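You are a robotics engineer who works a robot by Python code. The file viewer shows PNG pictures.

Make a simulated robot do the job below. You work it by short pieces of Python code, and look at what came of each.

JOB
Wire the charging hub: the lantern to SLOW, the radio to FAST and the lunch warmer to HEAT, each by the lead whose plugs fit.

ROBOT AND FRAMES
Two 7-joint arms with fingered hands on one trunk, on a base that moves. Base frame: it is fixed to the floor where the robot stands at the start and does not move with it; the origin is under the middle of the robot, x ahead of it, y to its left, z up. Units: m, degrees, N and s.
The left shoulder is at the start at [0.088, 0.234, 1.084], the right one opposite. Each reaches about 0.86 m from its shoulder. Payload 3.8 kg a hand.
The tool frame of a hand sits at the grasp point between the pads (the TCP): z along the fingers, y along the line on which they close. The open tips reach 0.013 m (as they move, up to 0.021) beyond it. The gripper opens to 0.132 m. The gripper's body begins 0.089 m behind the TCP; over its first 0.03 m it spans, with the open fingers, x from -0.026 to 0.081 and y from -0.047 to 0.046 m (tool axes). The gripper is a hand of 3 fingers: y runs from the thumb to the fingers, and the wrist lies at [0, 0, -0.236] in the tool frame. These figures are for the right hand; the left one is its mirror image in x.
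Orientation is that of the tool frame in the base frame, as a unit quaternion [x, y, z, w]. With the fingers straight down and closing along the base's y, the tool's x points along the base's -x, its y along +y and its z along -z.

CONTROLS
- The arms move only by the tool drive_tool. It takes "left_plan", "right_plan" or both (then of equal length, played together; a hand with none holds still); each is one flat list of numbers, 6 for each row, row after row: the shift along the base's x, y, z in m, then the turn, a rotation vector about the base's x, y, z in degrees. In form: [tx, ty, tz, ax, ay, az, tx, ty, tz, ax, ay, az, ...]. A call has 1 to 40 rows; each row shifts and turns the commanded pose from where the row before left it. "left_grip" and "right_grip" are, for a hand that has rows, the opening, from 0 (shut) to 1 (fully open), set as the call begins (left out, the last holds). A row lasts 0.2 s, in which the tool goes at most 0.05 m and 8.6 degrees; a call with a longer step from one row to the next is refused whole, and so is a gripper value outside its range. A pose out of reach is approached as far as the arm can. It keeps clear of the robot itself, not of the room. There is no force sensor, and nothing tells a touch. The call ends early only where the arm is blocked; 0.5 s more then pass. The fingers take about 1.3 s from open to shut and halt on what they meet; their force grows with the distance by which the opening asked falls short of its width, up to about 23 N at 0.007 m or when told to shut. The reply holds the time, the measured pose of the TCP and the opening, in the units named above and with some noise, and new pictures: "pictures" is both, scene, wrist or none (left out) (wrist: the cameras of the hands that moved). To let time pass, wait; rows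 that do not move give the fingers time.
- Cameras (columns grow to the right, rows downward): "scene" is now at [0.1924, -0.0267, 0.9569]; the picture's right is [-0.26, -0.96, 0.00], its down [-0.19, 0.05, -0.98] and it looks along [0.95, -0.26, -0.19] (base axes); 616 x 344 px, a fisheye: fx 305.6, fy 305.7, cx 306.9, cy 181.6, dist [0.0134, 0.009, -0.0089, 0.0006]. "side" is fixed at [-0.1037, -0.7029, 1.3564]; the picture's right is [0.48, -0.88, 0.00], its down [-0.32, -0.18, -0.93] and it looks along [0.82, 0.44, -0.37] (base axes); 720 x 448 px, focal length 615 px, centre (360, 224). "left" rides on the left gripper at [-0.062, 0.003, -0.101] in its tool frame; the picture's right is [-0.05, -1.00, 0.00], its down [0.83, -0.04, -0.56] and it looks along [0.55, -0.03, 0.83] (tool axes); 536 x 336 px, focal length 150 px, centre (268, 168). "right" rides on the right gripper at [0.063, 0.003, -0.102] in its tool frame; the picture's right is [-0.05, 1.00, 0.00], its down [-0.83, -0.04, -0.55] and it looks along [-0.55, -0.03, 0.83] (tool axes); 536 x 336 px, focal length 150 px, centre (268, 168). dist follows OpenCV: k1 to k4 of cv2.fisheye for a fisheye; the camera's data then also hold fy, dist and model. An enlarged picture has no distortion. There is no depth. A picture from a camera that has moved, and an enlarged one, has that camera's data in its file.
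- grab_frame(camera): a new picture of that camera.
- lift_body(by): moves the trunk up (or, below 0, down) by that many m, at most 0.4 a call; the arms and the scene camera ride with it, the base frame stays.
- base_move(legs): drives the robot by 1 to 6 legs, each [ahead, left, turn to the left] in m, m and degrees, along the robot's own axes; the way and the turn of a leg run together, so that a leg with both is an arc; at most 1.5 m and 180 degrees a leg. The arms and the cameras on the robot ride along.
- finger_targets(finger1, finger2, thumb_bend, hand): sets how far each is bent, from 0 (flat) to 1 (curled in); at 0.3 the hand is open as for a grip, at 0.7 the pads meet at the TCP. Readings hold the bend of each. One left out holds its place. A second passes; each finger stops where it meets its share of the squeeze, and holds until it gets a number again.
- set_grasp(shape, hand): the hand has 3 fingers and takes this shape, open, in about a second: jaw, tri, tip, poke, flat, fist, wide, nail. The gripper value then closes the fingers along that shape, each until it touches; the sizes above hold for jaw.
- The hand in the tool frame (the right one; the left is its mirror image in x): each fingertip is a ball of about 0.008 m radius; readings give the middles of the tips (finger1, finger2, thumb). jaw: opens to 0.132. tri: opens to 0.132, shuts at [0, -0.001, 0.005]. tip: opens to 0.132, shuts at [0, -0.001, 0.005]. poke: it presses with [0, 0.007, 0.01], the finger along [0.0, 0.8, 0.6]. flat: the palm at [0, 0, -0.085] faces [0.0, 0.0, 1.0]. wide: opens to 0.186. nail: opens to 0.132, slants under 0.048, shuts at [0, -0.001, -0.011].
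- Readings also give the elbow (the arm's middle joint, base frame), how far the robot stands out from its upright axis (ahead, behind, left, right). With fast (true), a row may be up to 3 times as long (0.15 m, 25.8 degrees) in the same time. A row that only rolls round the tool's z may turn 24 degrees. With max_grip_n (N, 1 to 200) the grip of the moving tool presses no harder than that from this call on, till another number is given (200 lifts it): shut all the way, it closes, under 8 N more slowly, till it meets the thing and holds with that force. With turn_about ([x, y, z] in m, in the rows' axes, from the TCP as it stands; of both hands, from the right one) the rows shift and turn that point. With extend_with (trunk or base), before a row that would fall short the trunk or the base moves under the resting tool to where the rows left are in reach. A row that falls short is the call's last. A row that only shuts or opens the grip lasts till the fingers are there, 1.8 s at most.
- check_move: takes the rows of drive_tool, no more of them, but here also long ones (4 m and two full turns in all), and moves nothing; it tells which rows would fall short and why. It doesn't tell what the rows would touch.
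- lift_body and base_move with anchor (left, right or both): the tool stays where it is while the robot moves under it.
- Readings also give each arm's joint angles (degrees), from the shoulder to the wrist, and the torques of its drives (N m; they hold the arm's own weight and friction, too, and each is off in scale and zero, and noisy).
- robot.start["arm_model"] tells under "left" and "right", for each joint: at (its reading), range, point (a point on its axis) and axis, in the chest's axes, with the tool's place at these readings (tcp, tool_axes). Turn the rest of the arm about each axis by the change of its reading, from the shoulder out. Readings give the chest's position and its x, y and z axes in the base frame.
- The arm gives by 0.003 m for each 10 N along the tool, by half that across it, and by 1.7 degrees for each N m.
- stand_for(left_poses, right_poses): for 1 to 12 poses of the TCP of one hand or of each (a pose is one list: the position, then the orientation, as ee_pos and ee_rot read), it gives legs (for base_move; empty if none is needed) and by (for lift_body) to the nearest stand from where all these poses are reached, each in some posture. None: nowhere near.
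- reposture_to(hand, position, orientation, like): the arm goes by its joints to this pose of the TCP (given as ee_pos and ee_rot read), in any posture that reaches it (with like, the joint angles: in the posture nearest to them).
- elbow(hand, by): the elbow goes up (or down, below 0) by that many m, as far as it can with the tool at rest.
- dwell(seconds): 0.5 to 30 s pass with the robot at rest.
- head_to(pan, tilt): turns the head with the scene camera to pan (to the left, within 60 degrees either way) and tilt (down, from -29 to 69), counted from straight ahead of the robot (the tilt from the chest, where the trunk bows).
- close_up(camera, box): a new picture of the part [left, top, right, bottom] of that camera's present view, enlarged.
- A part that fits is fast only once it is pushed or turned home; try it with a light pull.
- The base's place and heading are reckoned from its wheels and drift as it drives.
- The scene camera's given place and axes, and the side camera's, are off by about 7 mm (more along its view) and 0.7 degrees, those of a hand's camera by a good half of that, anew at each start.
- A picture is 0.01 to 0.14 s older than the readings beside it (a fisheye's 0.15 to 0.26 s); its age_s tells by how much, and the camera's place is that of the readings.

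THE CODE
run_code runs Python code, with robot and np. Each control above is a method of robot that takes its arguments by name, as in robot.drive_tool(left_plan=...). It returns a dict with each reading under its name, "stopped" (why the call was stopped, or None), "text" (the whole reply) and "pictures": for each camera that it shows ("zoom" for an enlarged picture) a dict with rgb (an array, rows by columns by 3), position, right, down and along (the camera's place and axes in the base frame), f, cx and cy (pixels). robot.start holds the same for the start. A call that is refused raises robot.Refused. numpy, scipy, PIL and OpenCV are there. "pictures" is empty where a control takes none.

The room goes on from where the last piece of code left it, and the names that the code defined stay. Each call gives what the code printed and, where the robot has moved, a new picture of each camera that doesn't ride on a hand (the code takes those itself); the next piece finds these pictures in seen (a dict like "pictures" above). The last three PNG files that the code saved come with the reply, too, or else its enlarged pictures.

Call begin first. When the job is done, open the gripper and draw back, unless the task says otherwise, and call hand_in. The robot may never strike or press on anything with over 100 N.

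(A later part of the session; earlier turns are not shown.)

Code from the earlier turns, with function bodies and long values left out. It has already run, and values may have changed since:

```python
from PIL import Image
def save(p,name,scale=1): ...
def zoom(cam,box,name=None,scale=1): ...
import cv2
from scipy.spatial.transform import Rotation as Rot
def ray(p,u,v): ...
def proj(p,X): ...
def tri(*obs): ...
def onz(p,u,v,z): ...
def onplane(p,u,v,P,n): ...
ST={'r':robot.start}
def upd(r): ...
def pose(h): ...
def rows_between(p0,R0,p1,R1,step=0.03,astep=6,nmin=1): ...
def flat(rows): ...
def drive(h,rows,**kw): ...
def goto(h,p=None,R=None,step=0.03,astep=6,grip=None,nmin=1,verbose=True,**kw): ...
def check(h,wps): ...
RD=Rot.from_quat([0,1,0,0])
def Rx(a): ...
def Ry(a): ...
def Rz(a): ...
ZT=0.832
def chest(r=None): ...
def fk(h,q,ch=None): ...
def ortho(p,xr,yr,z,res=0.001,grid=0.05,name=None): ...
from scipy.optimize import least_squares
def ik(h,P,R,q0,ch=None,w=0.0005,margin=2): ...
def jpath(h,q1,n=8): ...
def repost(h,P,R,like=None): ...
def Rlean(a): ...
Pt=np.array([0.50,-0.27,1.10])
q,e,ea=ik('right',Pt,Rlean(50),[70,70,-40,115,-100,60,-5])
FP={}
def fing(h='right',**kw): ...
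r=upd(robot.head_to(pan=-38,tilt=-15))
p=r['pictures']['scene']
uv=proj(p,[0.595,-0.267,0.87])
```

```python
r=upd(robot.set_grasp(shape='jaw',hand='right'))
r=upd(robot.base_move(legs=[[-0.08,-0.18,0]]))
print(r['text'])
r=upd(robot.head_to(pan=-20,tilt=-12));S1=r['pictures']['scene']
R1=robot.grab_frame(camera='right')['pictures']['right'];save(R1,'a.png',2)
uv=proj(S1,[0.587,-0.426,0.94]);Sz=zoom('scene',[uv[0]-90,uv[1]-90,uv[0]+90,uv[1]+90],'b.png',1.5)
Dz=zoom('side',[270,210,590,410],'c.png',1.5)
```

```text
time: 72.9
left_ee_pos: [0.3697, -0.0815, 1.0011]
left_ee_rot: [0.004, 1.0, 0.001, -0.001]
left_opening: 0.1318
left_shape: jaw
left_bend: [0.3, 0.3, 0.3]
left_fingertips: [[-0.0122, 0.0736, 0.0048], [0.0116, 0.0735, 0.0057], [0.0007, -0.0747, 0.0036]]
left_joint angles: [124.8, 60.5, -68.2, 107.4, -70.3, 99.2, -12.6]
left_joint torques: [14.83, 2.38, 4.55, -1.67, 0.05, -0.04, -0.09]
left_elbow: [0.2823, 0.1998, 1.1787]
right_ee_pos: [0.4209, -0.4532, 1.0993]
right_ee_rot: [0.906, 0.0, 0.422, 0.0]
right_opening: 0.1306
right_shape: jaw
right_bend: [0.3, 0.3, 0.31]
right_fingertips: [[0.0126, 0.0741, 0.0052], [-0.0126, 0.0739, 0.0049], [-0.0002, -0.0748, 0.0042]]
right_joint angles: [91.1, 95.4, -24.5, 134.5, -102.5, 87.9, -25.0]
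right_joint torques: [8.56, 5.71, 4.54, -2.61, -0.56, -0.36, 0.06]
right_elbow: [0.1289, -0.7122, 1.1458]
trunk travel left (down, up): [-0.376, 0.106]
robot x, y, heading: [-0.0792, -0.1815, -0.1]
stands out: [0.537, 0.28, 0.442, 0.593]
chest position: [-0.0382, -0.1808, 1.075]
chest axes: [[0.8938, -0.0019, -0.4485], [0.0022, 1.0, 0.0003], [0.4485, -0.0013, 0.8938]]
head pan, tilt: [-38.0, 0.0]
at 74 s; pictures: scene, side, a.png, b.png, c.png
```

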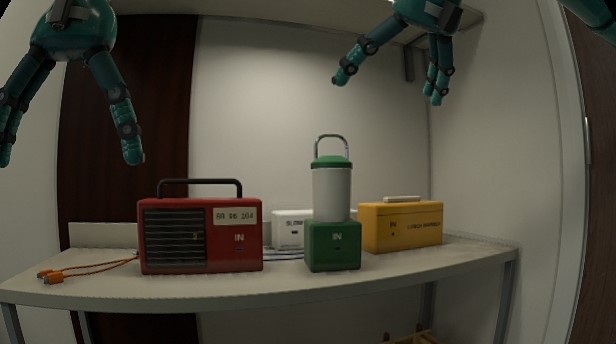

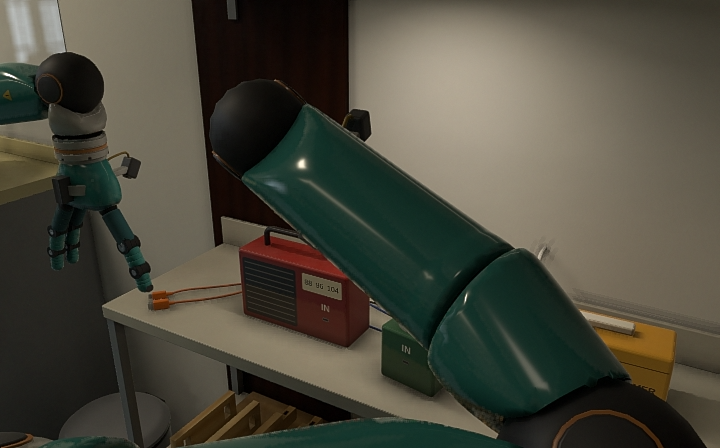

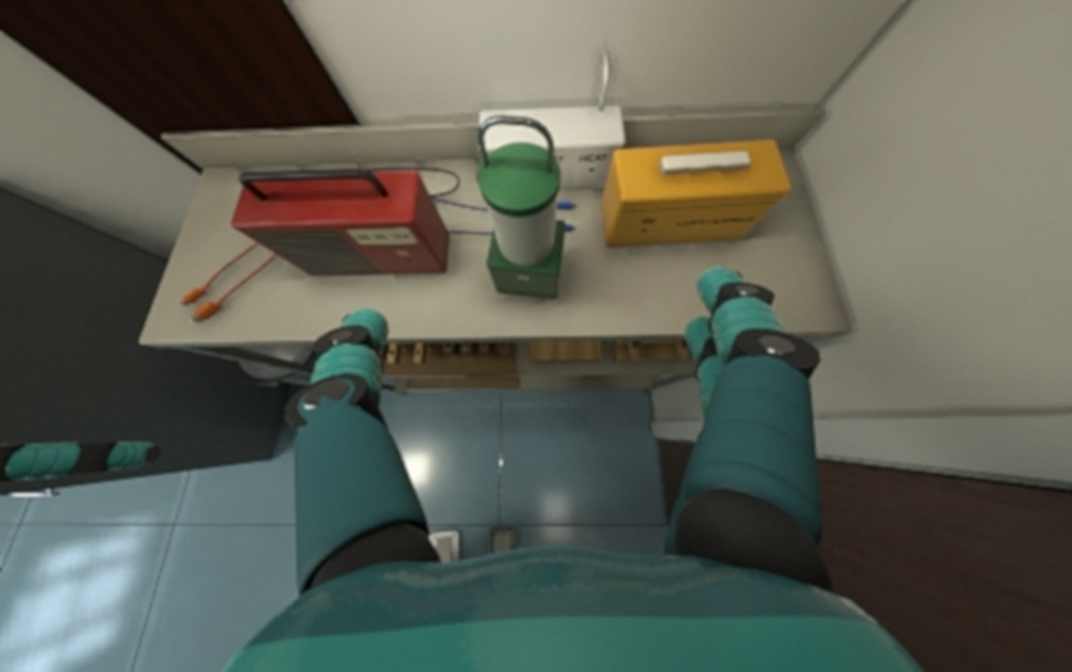

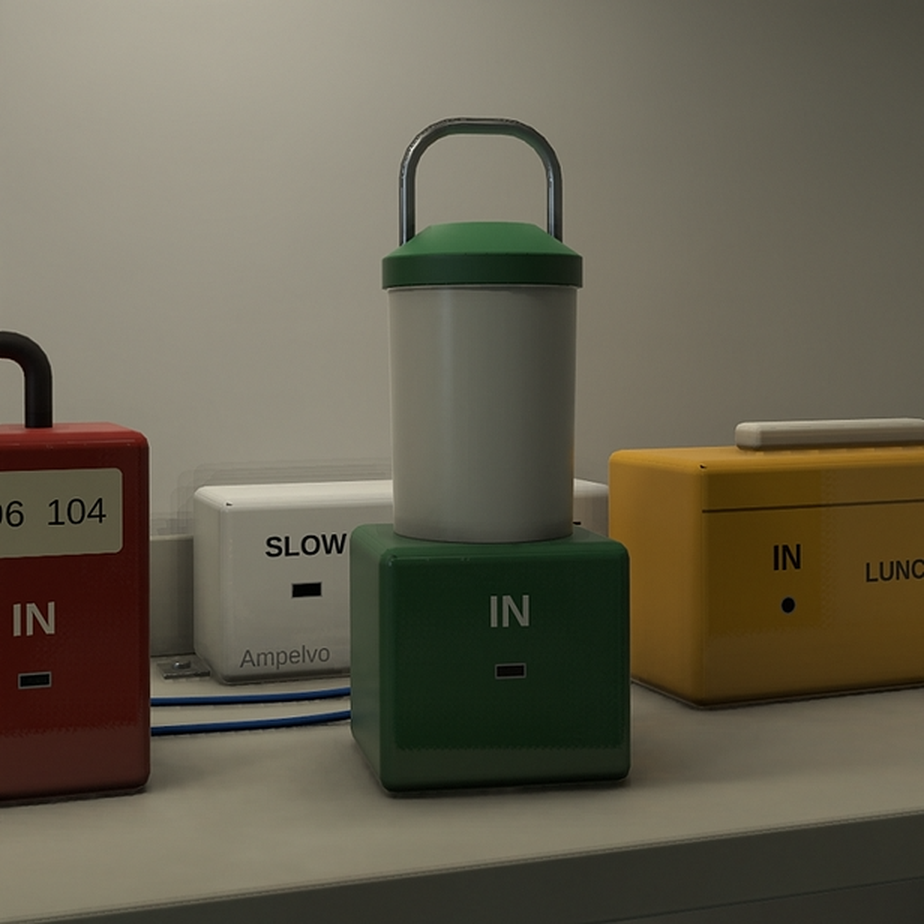

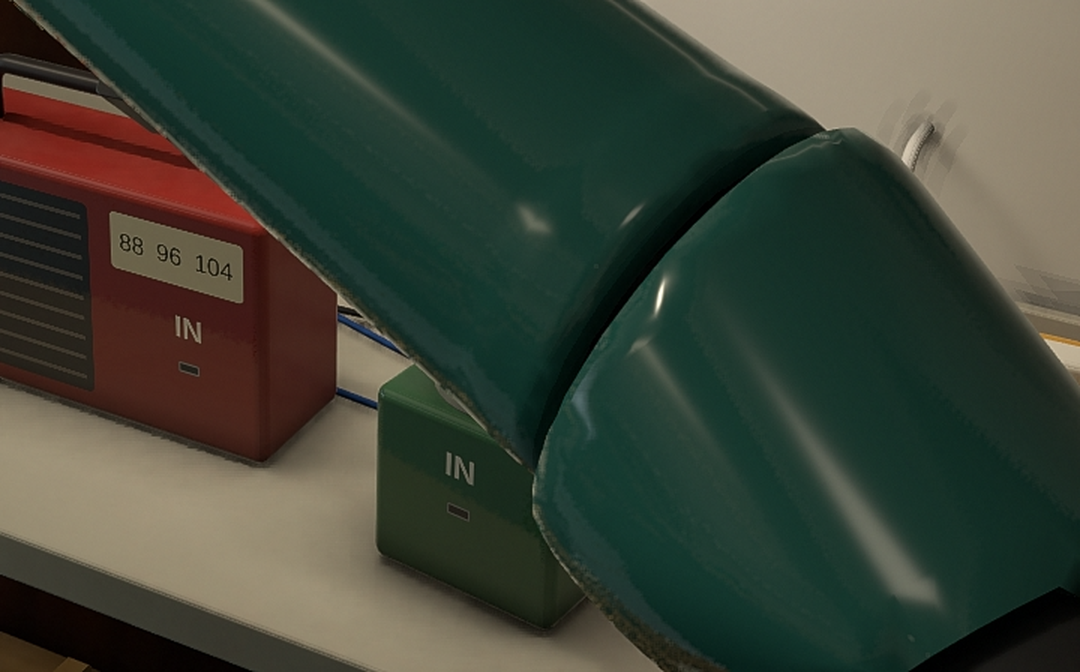

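```python
print('handle',tri((Sz,481/1.5,125/1.5),(R1,515/2,120/2)))
print('socket',tri((Sz,510/1.5,671/1.5),(R1,523/2,285/2)),tri((Sz,510/1.5,671/1.5),(Dz,458/1.5,512/1.5)))
print('FL bottom',tri((Sz,388/1.5,795/1.5),(R1,497/2,293/2)),'FR bottom',tri((Sz,629/1.5,783/1.5),(R1,557/2,297/2)))
c=np.array([0.587,-0.426,0.95]);o=np.array(Sz['position']);n=c-o;n[2]=0
for uv in [(390,400),(576,400),(483,285),(483,540)]: print(onplane(Sz,uv[0]/1.5,uv[1]/1.5,c,n))
print('table front',onz(R1,500/2,340/2,ZT),onz(R1,850/2,332/2,ZT),onz(R1,795/2,148/2,ZT))
print('warmer',onz(R1,607/2,246/2,ZT),onz(R1,746/2,238/2,ZT),tri((Sz,704/1.5,466/1.5),(R1,620/2,202/2)))
q0=ST['r']['right_joint angles']
for P,R in [([0.50,-0.42,0.99],Rlean(68)),([0.592,-0.426,0.955],Rlean(68)),([0.55,-0.74,0.97],Rz(-20)*Rlean(68))]:
    q2,e,ea=ik('right',np.array(P),R,q0);print(q2,e,ea,fk('right',q2)[2][3],fk('right',q2)[2][5]);q0=q2
print(check('right',[([0.50,-0.42,0.99],Rlean(68)),([0.592,-0.426,0.955],Rlean(68)),([0.55,-0.44,0.98],Rlean(68)),([0.55,-0.74,0.98],Rz(-20)*Rlean(68))]))
```

```text
handle (array([ 0.5864, -0.4396,  1.0561]), array([0.0028, 0.0028]))
socket (array([ 0.5503, -0.4313,  0.8675]), array([0.0003, 0.0003])) (array([ 0.541 , -0.4239,  0.8735]), array([0.0039, 0.0039]))
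FL bottom (array([ 0.5599, -0.3912,  0.827 ]), array([0.0007, 0.0007])) FR bottom (array([ 0.5495, -0.4759,  0.8255]), array([0.0004, 0.0004]))
[ 0.5961 -0.4053  0.9578]
[ 0.5693 -0.4663  0.9579]
[ 0.5826 -0.4359  0.9992]
[ 0.5826 -0.4359  0.9075]
table front [ 0.4894 -0.3967  0.832 ] [ 0.4793 -0.8442  0.832 ] [ 0.7766 -0.8558  0.832 ]
warmer [ 0.6221 -0.5509  0.832 ] [ 0.6231 -0.7467  0.832 ] (array([ 0.615 , -0.548 ,  0.9287]), array([0.0016, 0.0016]))
[  71.2116   80.3506  -37.3544  137.9672 -155.5622   77.5008  -12.2271] 1.2243523235049945e-06 0.0007533854106805306 [ 0.1697 -0.6958  1.0456] [ 0.2809 -0.4201  1.0786]
[  73.6681   71.3613  -42.6731  117.9698 -160.3253   65.7003  -18.6178] 5.824877836394422e-07 7.464716102013495e-05 [ 0.2011 -0.6691  1.0133] [ 0.3729 -0.4261  1.0436]
[  23.7685   91.5247    3.1632  103.4116 -148.8527   44.5663  -23.2756] 3.7891984760987717e-06 0.0010485945671381768 [ 0.0545 -0.7398  1.0617] [ 0.3441 -0.6652  1.0586]
every row is in reach
right fingertips at the last pose, as now bent (base frame): [[0.532, -0.812, 0.99], [0.523, -0.809, 0.967], [0.578, -0.67, 0.979]]
at 74 s; pictures: scene, side
```

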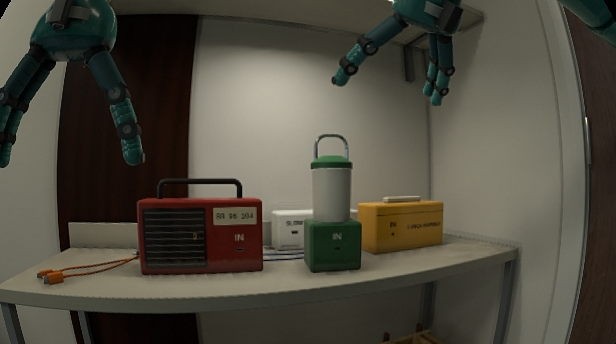

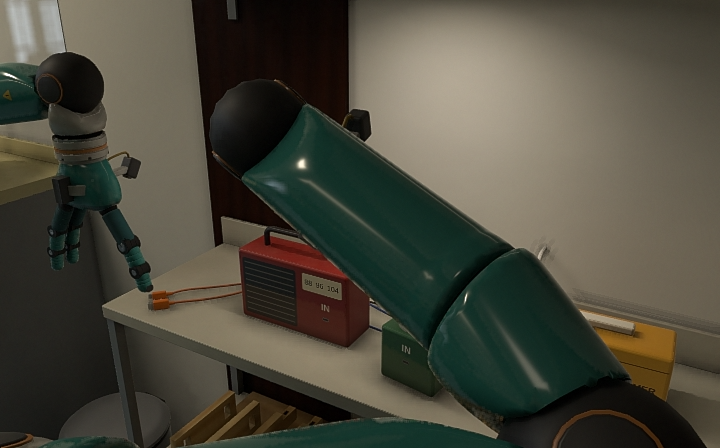

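```python
CORR={}
def fix(p,cam):
    q=dict(p);q['cam']=cam;q['raw']={k:np.array(p[k],float) for k in ('position','right','down','along')} if 'raw' not in p else p['raw']
    M=np.stack([q['raw'][k] for k in ('right','down','along')],1)
    U,_,Vt=np.linalg.svd(M);M=U@Vt
    c=CORR.get(cam,np.zeros(6))
    q['position']=q['raw']['position']+M@c[:3]
    M2=M@Rot.from_rotvec(c[3:]).as_matrix()
    q['right'],q['down'],q['along']=M2.T
    return q
def grab(cam): return fix(robot.grab_frame(camera=cam)['pictures'][cam],cam)
def zat(cam,X,full=None,half=None):
    full=full or grab(cam);H,W=full['rgb'].shape[:2]
    half=half or W/12
    u,v=proj(full,X);hv=half*H/W if cam!='scene' else half
    if (np.array(X)-full['position'])@full['along']<0.02 or not(5<u<W-5 and 5<v<H-5): return None
    u=np.clip(u,half,W-half);v=np.clip(v,hv,H-hv)
    return fix(zoom(cam,[round(u-half),round(v-hv),round(u+half),round(v+hv)]),cam)
def faceax(yaw):  # right (as seen from the front), up
    a=np.radians(yaw);return np.array([np.sin(a),-np.cos(a),0]),np.array([0,0,1.])
def rect(p,X,yaw,ur=(-0.03,0.03),vr=(-0.025,0.04),res=0.0002):
    e1,e2=faceax(yaw)
    us=np.arange(ur[0],ur[1]+1e-9,res);vs=np.arange(vr[1],vr[0]-1e-9,-res)
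    U,V=np.meshgrid(us,vs);P=np.array(X)+U.reshape(-1,1)*e1+V.reshape(-1,1)*e2
    uv=proj(p,P).reshape(U.shape+(2,)).astype(np.float32)-0.5
    return cv2.remap(np.ascontiguousarray(p['rgb']),uv[...,0],uv[...,1],cv2.INTER_CUBIC)
FE={'radio':[np.array([0.595,-0.275,0.869]),-1],'lant':[np.array([0.550,-0.431,0.868]),-8],'warm':[np.array([0.620,-0.592,0.869]),0],
    'SLOW':[np.array([0.727,-0.416,0.869]),-2],'FAST':[np.array([0.725,-0.472,0.869]),-2],'HEAT':[np.array([0.723,-0.527,0.869]),-2]}
def collect(cam,names):
    full=grab(cam);out=[]
    for n in names:
        z=zat(cam,FE[n][0]+[0,0,0.008],full)
        if z is not None: out.append((n,z))
    return out
OB=[]
poses=[([0.45,-0.33,1.05],Rlean(55)),([0.47,-0.30,0.97],Rlean(70)),([0.47,-0.30,0.95],Rx(35)*Rlean(75)),([0.47,-0.42,0.96],Rz(-15)*Rlean(75)),([0.47,-0.55,0.96],Rx(30)*Rlean(65)),([0.47,-0.55,0.96],Rz(20)*Rlean(50)),([0.47,-0.53,1.0],Rz(10)*Rx(-25)*Rlean(50))]
print(check('right',poses))
for P,R in poses:
    q2,e,ea=ik('right',np.array(P),R,ST['r']['right_joint angles']);print(q2.round(),round(e,4),fk('right',q2)[2][3],fk('right',q2)[2][5])
```

```text
right hand would fall short: row 3, 4, 5, 6 (row 3: joint 3, 5 at its end (1 is at the shoulder); short by 0.01 m and 18.0 degrees; another posture of the arm reaches the last pose; with extend_with the robot looks for a place from which the rows are in reach)
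right fingertips at the last pose, as now bent (base frame): [[0.491, -0.591, 1.037], [0.477, -0.601, 1.021], [0.46, -0.463, 0.966]]
[ 102.   66.  -44.  137. -128.  104.   -9.] 0.0 [ 0.2617 -0.6161  1.0982] [ 0.2565 -0.3301  1.1857]
[ 109.   63.  -83.  140. -162.   97.   14.] 0.0 [ 0.2781 -0.5926  1.1056] [ 0.248  -0.3001  1.051 ]
[ 156.   36. -145.  139. -162.   86.  104.] 0.0092 [ 0.2655 -0.4171  1.2857] [ 0.2387 -0.3035  1.0104]
[ 144.   64. -135.  142. -162.   95.   49.] 0.0 [ 0.2498 -0.5727  1.2325] [ 0.2495 -0.3609  1.0213]
[ 148.  123. -137.  130. -162.   21.   17.] 0.0 [ 0.0005 -0.7346  1.1251] [ 0.2559 -0.6001  1.0466]
[  30.   71.   23.  119. -107.   72.  -80.] 0.0 [ 0.066  -0.7197  0.9599] [ 0.2999 -0.612   1.112 ]
[  74.  105.  -38.  134. -127.   66.  -44.] 0.0 [ 0.083  -0.7224  1.1506] [ 0.2806 -0.4983  1.1378]
at 74 s; pictures: scene, side
```

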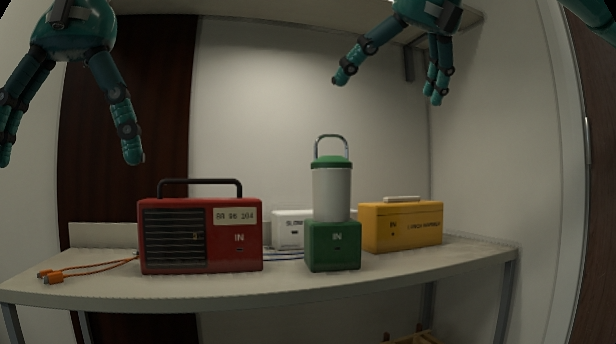

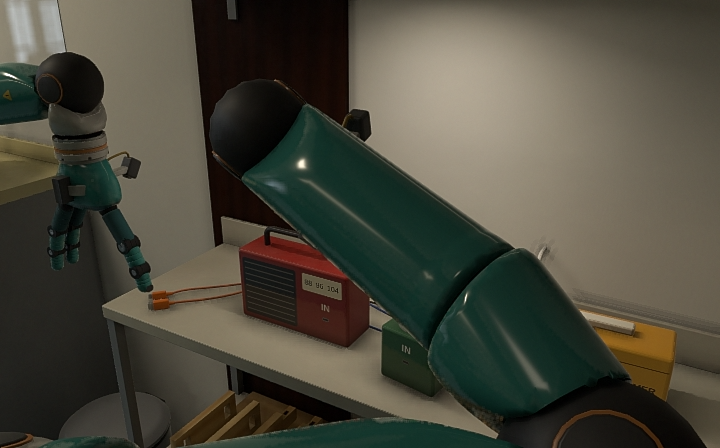

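```python
def sgoto(h,p=None,R=None,**kw):
    p0,R0=pose(h);p=p0 if p is None else np.array(p,float);R=R0 if R is None else R
    t=check(h,[(p,R)])
    if not t.startswith('every row'):
        print('NOT MOVED:',t.split('\n')[0]);return None
    return goto(h,p,R,**kw)
r=goto('left',[0.37,0.0,1.02],RD)
poses=[([0.45,-0.33,1.05],Rlean(55)),([0.49,-0.30,0.98],Rlean(62)),([0.49,-0.29,1.0],Rx(-35)*Rlean(55)),([0.47,-0.42,0.98],Rz(-15)*Rlean(62)),([0.48,-0.55,0.95],Rlean(65)),([0.47,-0.55,0.96],Rz(20)*Rlean(50)),([0.47,-0.53,1.02],Rz(10)*Rx(-30)*Rlean(50))]
OB=[]
for i,(P,R) in enumerate(poses):
    r=sgoto('right',P,R)
    if r is None: continue
    print(r['right_joint angles'])
    robot.dwell(seconds=0.5)
    OB+=[(i,n,z) for n,z in collect('right',FE.keys())]
def sheet(OB,name):
    ids=sorted(set(o[0] for o in OB));ns=list(FE.keys())
    S=np.zeros((len(ns)*164,len(ids)*152,3),np.uint8)
    for i,n,z in OB:
        im=cv2.resize(rect(z,*FE[n]),(150,162),interpolation=cv2.INTER_AREA)
        S[ns.index(n)*164:ns.index(n)*164+162,ids.index(i)*152:ids.index(i)*152+150]=im
    Image.fromarray(S).save(name)
sheet(OB,'a.png')
```

```text
left at [0.3713 0.0007 1.0195] err mm [ 1.3  0.7 -0.5] ang [-0.2 -0.1  0.1] open 0.1318
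right at [ 0.4481 -0.3289  1.0507] err mm [-1.9  1.1  0.7] ang [ 0.2  0.2 -0. ] open 0.1306
[101.7, 65.1, -43.5, 136.6, -128.0, 105.0, -8.9]
right at [ 0.4904 -0.3     0.9822] err mm [0.4 0.  2.2] ang [-0.2 -0.5 -0.1] open 0.1306
[94.3, 58.6, -56.2, 133.5, -153.4, 98.7, -6.3]
right at [ 0.491  -0.2911  0.9974] err mm [ 1.  -1.1 -2.6] ang [-0.3  0.4 -0.4] open 0.1306
[125.1, 49.1, -85.9, 121.4, -134.3, 109.6, -14.9]
right at [ 0.4681 -0.4198  0.9801] err mm [-1.9  0.2  0.1] ang [ 0.3 -0.2  0.3] open 0.1306
[118.6, 80.2, -88.7, 141.2, -145.4, 92.3, 17.5]
right at [ 0.4806 -0.5496  0.9509] err mm [0.6 0.4 0.9] ang [-0.   0.2 -0.2] open 0.1306
[102.0, 111.8, -90.7, 135.2, -165.0, 42.1, 5.8]
right at [ 0.4691 -0.5494  0.9609] err mm [-0.9  0.6  0.9] ang [-0.1 -0.1  0. ] open 0.1306
[101.8, 116.1, -81.5, 122.1, -91.5, 27.7, -71.9]
right at [ 0.4708 -0.5308  1.0192] err mm [ 0.8 -0.8 -0.8] ang [-0.1  0.4 -0. ] open 0.1306
[106.4, 105.1, -69.5, 135.7, -128.7, 69.9, -45.4]
at 90 s; pictures: scene, side, a.png
```

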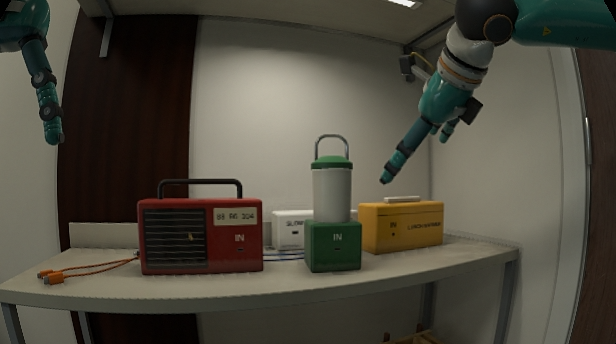

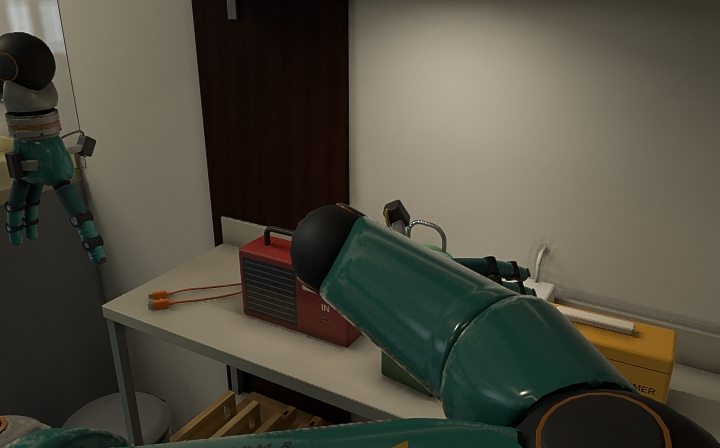

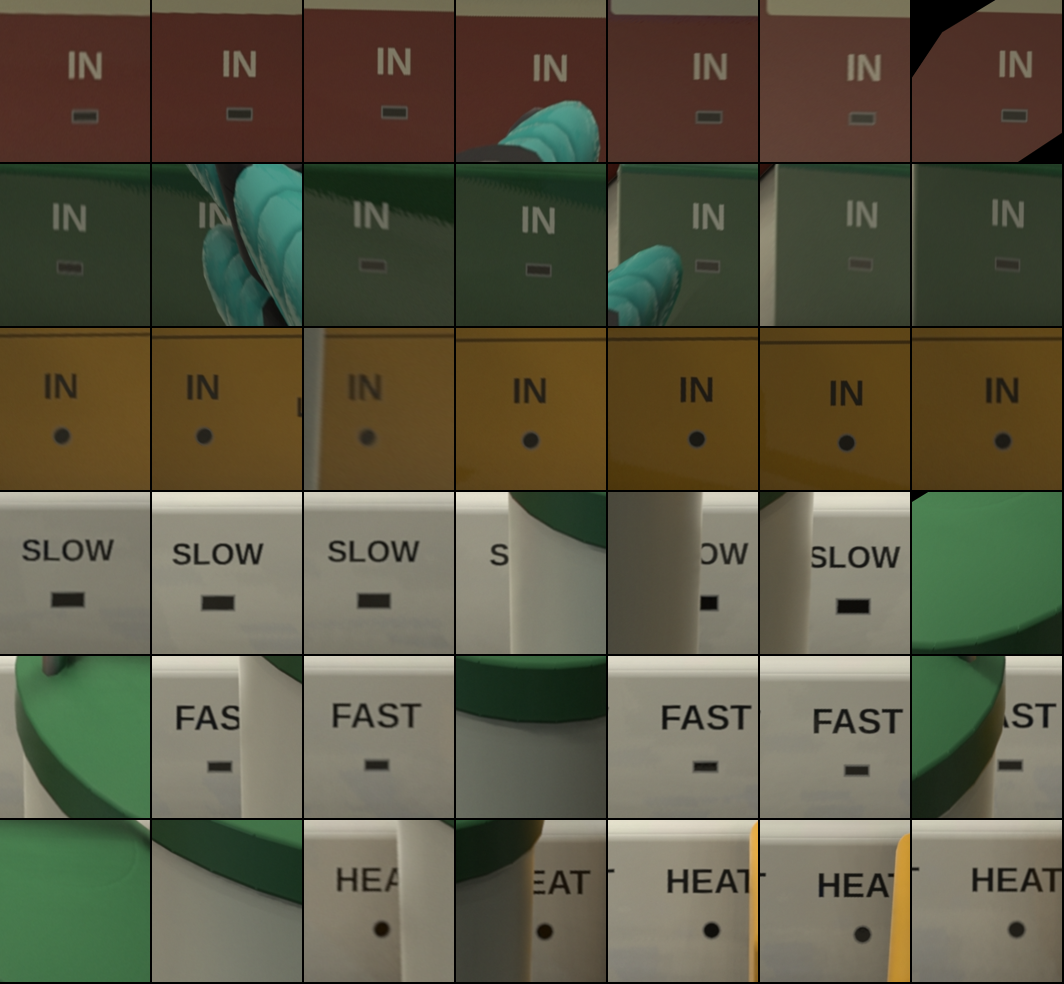

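```python
SH={'radio':('r',9.0,3.3,1,(40,72,32)),'lant':('r',9.0,3.3,0,(45,75,38)),'warm':('c',6.2,6.2,0,(105,75,35)),
    'SLOW':('r',12.8,5.3,1,(145,110,30)),'FAST':('r',9.0,3.3,1,(145,110,30)),'HEAT':('c',6.2,6.2,1,(145,110,30))}
def templ(n,res=0.2):
    k,w,h,ch,(bg,rim,inn)=SH[n];ss=4
    nx=int((w/2+2.5)/res);ny=int((h/2+2.5)/res)
    x=(np.arange((2*nx+1)*ss)-((2*nx+1)*ss-1)/2)*res/ss;y=(np.arange((2*ny+1)*ss)-((2*ny+1)*ss-1)/2)*res/ss
    X,Y=np.meshgrid(x,y)
    d=np.maximum(abs(X)-w/2,abs(Y)-h/2) if k=='r' else np.hypot(X,Y)-w/2
    T=np.where(d<0,inn,np.where(d<0.75,rim,bg)).astype(np.float32)
    T=cv2.resize(T,(2*nx+1,2*ny+1),interpolation=cv2.INTER_AREA)
    return cv2.GaussianBlur(T,(0,0),1.3),ch
def detect(z,n,rng=0.022,X=None):
    T,ch=templ(n);X=FE[n][0] if X is None else X;yaw=FE[n][1]
    vr=min(rng,0.014)
    im=rect(z,X,yaw,(-rng,rng),(-vr,vr))[...,ch].astype(np.float32)
    m=cv2.matchTemplate(im,T,cv2.TM_CCOEFF_NORMED);_,s,_,(j,i)=cv2.minMaxLoc(m)
    dj=di=0
    if 0<j<m.shape[1]-1: dj=0.5*(m[i,j-1]-m[i,j+1])/(m[i,j-1]-2*m[i,j]+m[i,j+1])
    if 0<i<m.shape[0]-1: di=0.5*(m[i-1,j]-m[i+1,j])/(m[i-1,j]-2*m[i,j]+m[i+1,j])
    u=-rng+(j+dj+(T.shape[1]-1)/2)*0.0002;v=vr-(i+di+(T.shape[0]-1)/2)*0.0002
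    e1,e2=faceax(yaw);P=X+u*e1+v*e2
    return proj(z,P),s,(u,v)
DET=[]
for i,n,z in OB:
    uv,s,o=detect(z,n);print(i,n,round(s,2),np.round(np.array(o)*1000,1),end=' | ')
    if s>0.8: DET.append((i,n,z,uv))
def bundle(DET,cams,prior=True):
    ns=sorted(set(d[1] for d in DET))
    old={c:CORR.get(c,np.zeros(6)).copy() for c in cams}
    def f(x,full=False):
        for k,c in enumerate(cams): CORR[c]=x[6*k:6*k+6]
        P={n:x[6*len(cams)+3*k:6*len(cams)+3*k+3] for k,n in enumerate(ns)}
        res=[]
        for i,n,z,uv in DET:
            zz=fix(z,z['cam']);res+=list((proj(zz,P[n])-uv)/zz['f']*np.linalg.norm(P[n]-zz['position'])*1000)
        if full: return np.array(res).reshape(-1,2),P
        for k,c in enumerate(cams): res+=list(x[6*k:6*k+3]/0.005*0.3)+list(x[6*k+3:6*k+6]/0.01*0.3)
        return np.array(res)
    x0=np.concatenate([old[c] for c in cams]+[FE[n][0] for n in ns])
    s=least_squares(f,x0,x_scale=0.001,loss='soft_l1',f_scale=0.5)
    res,P=f(s.x,True)
    cov=np.linalg.inv(s.jac.T@s.jac)*0.3**2;sd=np.sqrt(np.diag(cov))
    for k,c in enumerate(cams): print(c,'dt mm',CORR[c][:3]*1000,'dr deg',np.degrees(CORR[c][3:]),'sd',sd[6*k:6*k+3]*1000,np.degrees(sd[6*k+3:6*k+6]))
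    print('rms mm',np.sqrt((res**2).mean()),'max',abs(res).max())
    for n in ns: print(n,P[n])
    return res,P
print()
res,P=bundle(DET,['right'])
for d,e in zip(DET,res): print(d[0],d[1],e.round(2),end=' | ')
```

```text
0 radio 0.89 [ 4.  -6.8] | 0 lant 0.85 [-2.  -1.7] | 0 warm 0.99 [-5.3 -3.4] | 0 SLOW 1.0 [-2.8 -3.3] | 0 FAST 0.41 [-15.    2.7] | 0 HEAT 0.34 [4.5 3.2] | 1 radio 0.95 [ 5.  -5.8] | 1 lant 0.26 [-4.1 -2.7] | 1 warm 0.99 [-9.1 -3.5] | 1 SLOW 1.0 [-3.6 -4.6] | 1 FAST 0.99 [-2.9 -4.5] | 1 HEAT 0.13 [-3.3 -4.9] | 2 radio 0.93 [ 6.2 -5.2] | 2 lant 0.83 [-2.4 -0.8] | 2 warm 0.98 [-4.6 -4. ] | 2 SLOW 1.0 [-2.  -3.8] | 2 FAST 0.99 [-0.9 -3.9] | 2 HEAT 0.99 [ 1.1 -3.9] | 3 radio 0.22 [-2.3 10. ] | 3 lant 0.92 [ 3.1 -2.6] | 3 warm 0.99 [-0.1 -5.2] | 3 SLOW 0.29 [ 2.  -1.9] | 3 FAST 0.08 [-13.9 -10. ] | 3 HEAT 0.99 [ 5.6 -4.9] | 4 radio 0.94 [10.5 -7.1] | 4 lant 0.89 [ 9.9 -1. ] | 4 warm 0.99 [ 5.6 -4.7] | 4 SLOW 0.67 [ 7.9 -4.6] | 4 FAST 0.99 [ 9.  -4.5] | 4 HEAT 0.99 [11.5 -4.3] | 5 radio 0.92 [11.  -7.6] | 5 lant 0.81 [10.3 -0.2] | 5 warm 0.99 [ 4.7 -6.2] | 5 SLOW 1.0 [ 7.3 -6. ] | 5 FAST 0.99 [ 8.8 -6.1] | 5 HEAT 0.99 [11.1 -6. ] | 6 radio 0.94 [11.  -6.5] | 6 lant 0.85 [ 8.2 -0.3] | 6 warm 0.99 [ 6.4 -5.4] | 6 SLOW 0.06 [-9.1 -2.4] | 6 FAST 0.99 [ 9.4 -4. ] | 6 HEAT 0.99 [11.9 -4.1] | 
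right dt mm [-4.4328  0.6367 -8.2677] dr deg [0.1828 0.7528 0.2595] sd [0.5149 0.6399 0.3695] [0.0868 0.0754 0.0435]
rms mm 0.3928122762255428 max 1.0969893644810493
FAST [ 0.7348 -0.4788  0.863 ]
HEAT [ 0.7323 -0.5385  0.8635]
SLOW [ 0.7375 -0.419   0.8625]
lant [ 0.5529 -0.4337  0.8629]
radio [ 0.598  -0.2786  0.8618]
warm [ 0.6241 -0.5989  0.8637]
0 radio [ 0.17 -0.04] | 0 lant [0.2  0.13] | 0 warm [-0.06  0.49] | 0 SLOW [0.23 0.11] | 1 radio [-0.13 -0.12] | 1 warm [ 0.4  -0.39] | 1 SLOW [-0.09 -0.48] | 1 FAST [ 0.11 -0.35] | 2 radio [0.16 0.01] | 2 lant [-0.09 -0.14] | 2 warm [-0.57  0.05] | 2 SLOW [-0.24  0.2 ] | 2 FAST [-0.21  0.38] | 2 HEAT [-0.22  0.48] | 3 lant [-0.14 -0.25] | 3 warm [-0.25 -0.27] | 3 HEAT [ 0.06 -0.71] | 4 radio [0.78 0.34] | 4 lant [0.09 0.23] | 4 warm [-0.5   0.41] | 4 FAST [-0.05  0.51] | 4 HEAT [-0.29  0.5 ] | 5 radio [-0.88  0.66] | 5 lant [-0.44  0.68] | 5 warm [0.18 0.45] | 5 SLOW [-0.03  0.  ] | 5 FAST [-0.06  0.11] | 5 HEAT [0.04 0.16] | 6 radio [ 0.04 -1.1 ] | 6 lant [ 0.23 -0.63] | 6 warm [ 0.4  -0.64] | 6 FAST [ 0.27 -0.78] | 6 HEAT [ 0.35 -0.66] |
at 90 s; pictures: none, as the robot has not moved
```

```python
for n in P: FE[n][0]=P[n].copy()
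FE['lant'][1]=-9
r=sgoto('right',[0.46,-0.56,1.08],Rlean(50))
def tips(h):
    p,R=pose(h);return p+R.apply(np.array(ST['r'][h+'_fingertips']))
def overlay(z,balls=(),pts=(),segs=(),name=None,scale=2):
    im=cv2.resize(np.ascontiguousarray(z['rgb']),None,fx=scale,fy=scale,interpolation=cv2.INTER_CUBIC)
    for b in balls:
        uv=proj(z,b)*scale;d=(b-z['position'])@z['along']
        if d>0.01: cv2.circle(im,tuple(int(x) for x in uv),int(0.008/d*z['f']*scale),(255,255,0),1)
    for b in pts:
        uv=proj(z,b)*scale;cv2.drawMarker(im,tuple(int(x) for x in uv),(255,0,255),cv2.MARKER_CROSS,12,1)
    for a,b in segs:
        cv2.line(im,tuple(int(x) for x in proj(z,a)*scale),tuple(int(x) for x in proj(z,b)*scale),(0,255,0),1,cv2.LINE_AA)
    if name: Image.fromarray(im).save(name)
    return im
r=fing(finger1=0.64,finger2=0.5,thumb_bend=0.64)
z=zat('right',pose('right')[0],half=70);overlay(z,tips('right'),name='b.png')
r=upd(robot.set_grasp(shape='jaw',hand='right'))
OBS=[]
for i,(pan,tilt) in enumerate([(-20,-12),(-40,5),(5,-25),(-5,10)]):
    r=upd(robot.head_to(pan=pan,tilt=tilt));robot.dwell(seconds=0.5)
    OBS+=[(20+i,n,z) for n,z in collect('scene',['radio','lant','warm','SLOW'])]
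r=upd(robot.head_to(pan=-15,tilt=-12))
def RleanL(a): return Ry(-a)*RD   # left hand, camera on top
poses=[([0.45,-0.10,1.0],RleanL(50)),([0.50,-0.20,0.98],Rz(-20)*RleanL(60)),([0.49,-0.30,1.0],Rz(-35)*Rx(20)*RleanL(55)),([0.47,-0.30,1.05],Rz(-30)*RleanL(70)),([0.48,-0.25,0.95],Rz(-55)*RleanL(60))]
print(check('left',poses))
for P_,R in poses:
    q2,e,ea=ik('left',np.array(P_),R,ST['r']['left_joint angles']);print(q2.round(),round(e,4),fk('left',q2)[2][3],fk('left',q2)[2][5])
```

```text
right at [ 0.4579 -0.56    1.0799] err mm [-2.1  0.  -0.1] ang [ 0.  -0.5 -0.4] open 0.1306
right bend [0.58, 0.47, 0.64] tips [[11.5, 25.0, 9.8], [-12.0, 45.6, 6.8], [0.0, -30.3, 9.8]]
every row is in reach
left fingertips at the last pose, as now bent (base frame): [[0.546, -0.216, 0.959], [0.539, -0.206, 0.938], [0.42, -0.296, 0.948]]
[ 119.   59.  -71.  132. -126.   97.    7.] 0.0 [0.2893 0.1983 1.1497] [ 0.2689 -0.1     1.1519]
[ 111.   51.  -72.  122. -146.   78.   -7.] 0.0 [0.3095 0.169  1.0998] [ 0.3076 -0.13    1.0981]
[ 126.   36.  -80.  109. -137.   76.  -25.] 0.0 [0.324  0.0703 1.1541] [ 0.3048 -0.2269  1.1273]
[ 118.   41.  -71.  119. -151.   76.   -6.] 0.0 [0.325  0.1061 1.1223] [ 0.2776 -0.189   1.1308]
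[  98.   55.  -64.  116. -129.   43.  -48.] 0.0 [0.2907 0.2073 1.0493] [ 0.3625 -0.0823  1.0681]
at 102 s; pictures: scene, side, b.png
```

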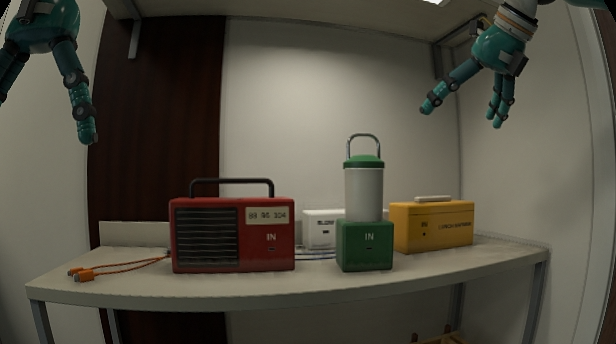

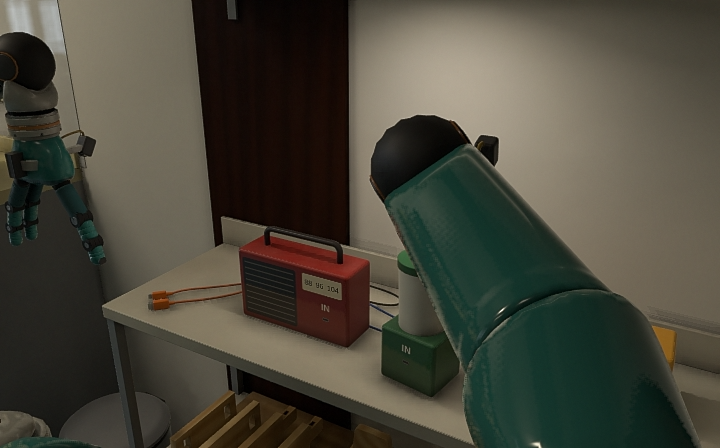

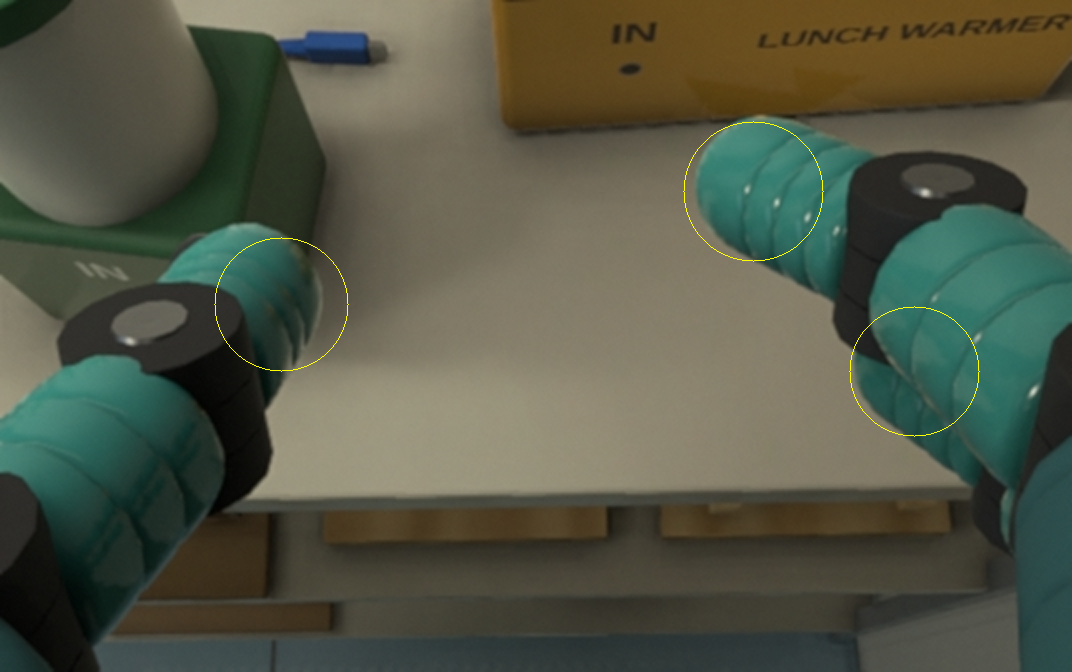

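```python
OBL=[]
for i,(P_,R) in enumerate(poses):
    r=sgoto('left',P_,R)
    if r is None: continue
    robot.dwell(seconds=0.5)
    OBL+=[(10+i,n,z) for n,z in collect('left',FE.keys())]
r=sgoto('left',[0.45,-0.10,1.0],RleanL(45))
for i,n,z in OBL+OBS:
    uv,s,o=detect(z,n);print(i,n,round(s,2),np.round(np.array(o)*1000,1),end=' | ')
    if s>0.8: DET.append((i,n,z,uv))
print()
res,P=bundle(DET,['right','left','scene'])
for d,e in zip(DET,res): print(d[0],d[1],e.round(2),end=' | ')
sheet([(i,n,fix(z,z['cam'])) for i,n,z in OBL+OBS],'a.png')
```

```text
left at [ 0.4485 -0.0994  1.    ] err mm [-1.5  0.6  0. ] ang [ 0.1 -0.1  0.2] open 0.1318
left at [ 0.4991 -0.2019  0.9836] err mm [-0.9 -1.9  3.6] ang [ 0.1  0.3 -0.2] open 0.1318
left at [ 0.4898 -0.3004  0.9973] err mm [-0.2 -0.4 -2.7] ang [ 0.3 -0.3  0. ] open 0.1318
left at [ 0.4714 -0.2992  1.0498] err mm [ 1.4  0.8 -0.2] ang [-0.1  0.  -0.1] open 0.1318
left at [ 0.4799 -0.2495  0.9496] err mm [-0.1  0.5 -0.4] ang [-0.4 -0.  -0.1] open 0.1318
left at [ 0.4501 -0.1003  1.0011] err mm [ 0.1 -0.3  1.1] ang [0.1 0.3 0.3] open 0.1318
10 radio 0.44 [ 3.5 -8.4] | 10 lant 0.45 [ 3.3 -8. ] | 10 warm 0.37 [ 3.7 -2.3] | 10 SLOW 0.41 [-9.  9.] | 10 FAST 0.48 [-1.8  4.6] | 10 HEAT 0.5 [10.   7.9] | 11 radio 0.44 [  4.2 -10. ] | 11 lant 0.22 [3.6 4.2] | 11 warm 0.41 [ 6.2 -3.9] | 11 SLOW 0.43 [-8.6  7.7] | 11 FAST 0.46 [-9.5  9.8] | 11 HEAT 0.51 [12.5  6. ] | 12 radio 0.44 [-1.3 -8.7] | 12 lant 0.42 [-1.2 -9.5] | 12 warm 0.51 [3.1 3.9] | 12 SLOW 0.42 [-13.2   3.2] | 12 FAST 0.45 [-7.1  2.4] | 12 HEAT 0.33 [11.4 -5.4] | 13 radio 0.43 [ 3.6 -7. ] | 13 lant 0.41 [ 2.6 -7.9] | 13 warm 0.56 [9.4 3.1] | 13 SLOW 0.41 [-7.8  4. ] | 13 FAST 0.44 [-11.    9.8] | 13 HEAT 0.32 [-14.5   8.6] | 14 radio 0.45 [ 4.  -9.6] | 14 lant 0.23 [3.7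 3.3] | 14 warm 0.37 [ 2.4 -8.6] | 14 SLOW 0.41 [-8.7  7.3] | 14 FAST 0.48 [-9.6  9.1] | 14 HEAT 0.47 [12.3  4.6] | 20 radio 0.89 [1.4 4.5] | 20 lant 0.87 [-0.8  4.1] | 20 warm 0.99 [-0.7  3.4] | 20 SLOW 0.99 [1.3 3.6] | 21 radio 0.9 [3.9 3. ] | 21 lant 0.87 [1.5 2.7] | 21 warm 0.99 [1.3 1.9] | 21 SLOW 0.99 [3.4 1.9] | 22 radio 0.89 [-1.3  5.4] | 22 lant 0.83 [-2.8  4.9] | 22 warm 0.99 [-2.4  4.6] | 22 SLOW 0.99 [-1.   4.9] | 23 radio 0.9 [-1.   4.2] | 23 lant 0.86 [-2.8  3.8] | 23 warm 0.99 [-3.   3.8] | 23 SLOW 0.99 [-0.9  3.6] | 
right dt mm [-3.7804  0.9585 -7.9659] dr deg [0.2561 0.6191 0.2686] sd [0.3897 0.5328 0.3144] [0.0716 0.047  0.0407]
left dt mm [ 0.  0. -0.] dr deg [ 0.  0. -0.] sd [5. 5. 5.] [0.573 0.573 0.573]
scene dt mm [ 3.9091  3.6166 -5.3064] dr deg [ 0.0615 -0.3877  0.2556] sd [0.5738 0.7376 0.2129] [0.0725 0.0506 0.022 ]
rms mm 0.341711773441263 max 1.2489042832222057
FAST [ 0.7351 -0.4786  0.8628]
HEAT [ 0.7327 -0.5385  0.8631]
SLOW [ 0.7376 -0.4188  0.8625]
lant [ 0.5532 -0.4336  0.8626]
radio [ 0.5977 -0.2787  0.8624]
warm [ 0.6248 -0.5992  0.8626]
0 radio [ 0.3  -0.02] | 0 lant [0.26 0.1 ] | 0 warm [0.06 0.39] | 0 SLOW [0.39 0.09] | 1 radio [-0.14 -0.25] | 1 warm [ 0.23 -0.45] | 1 SLOW [-0.01 -0.63] | 1 FAST [ 0.13 -0.52] | 2 radio [ 0.35 -0.02] | 2 lant [-0.24 -0.19] | 2 warm [-0.85 -0.01] | 2 SLOW [-0.14  0.14] | 2 FAST [-0.2   0.28] | 2 HEAT [-0.14  0.4 ] | 3 lant [-0.31 -0.23] | 3 warm [-0.46 -0.01] | 3 HEAT [-0.  -0.5] | 4 radio [0.37 0.25] | 4 lant [0.1  0.24] | 4 warm [-0.39  0.67] | 4 FAST [0.01 0.76] | 4 HEAT [-0.23  0.72] | 5 radio [-1.25  0.69] | 5 lant [-0.39  0.67] | 5 warm [0.35 0.46] | 5 SLOW [-0.11  0.1 ] | 5 FAST [-0.13  0.13] | 5 HEAT [0.04 0.09] | 6 radio [ 0.05 -1.01] | 6 lant [ 0.19 -0.66] | 6 warm [ 0.33 -0.58] | 6 FAST [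 0.25 -0.63] | 6 HEAT [ 0.34 -0.55] | 20 radio [-0.1   0.05] | 20 lant [0.06 0.01] | 20 warm [-0.04 -0.14] | 20 SLOW [-0.12 -0.04] | 21 radio [-0.04 -0.02] | 21 lant [ 0.06 -0.06] | 21 warm [ 0.08 -0.1 ] | 21 SLOW [ 0.09 -0.  ] | 22 radio [0.02 0.13] | 22 lant [0.07 0.03] | 22 warm [ 0.05 -0.1 ] | 22 SLOW [-0.05  0.07] | 23 radio [0.09 0.17] | 23 lant [-0.02 -0.05] | 23 warm [-0.04  0.04] | 23 SLOW [-0.12  0.03] |
at 115 s; pictures: scene, side, a.png
```

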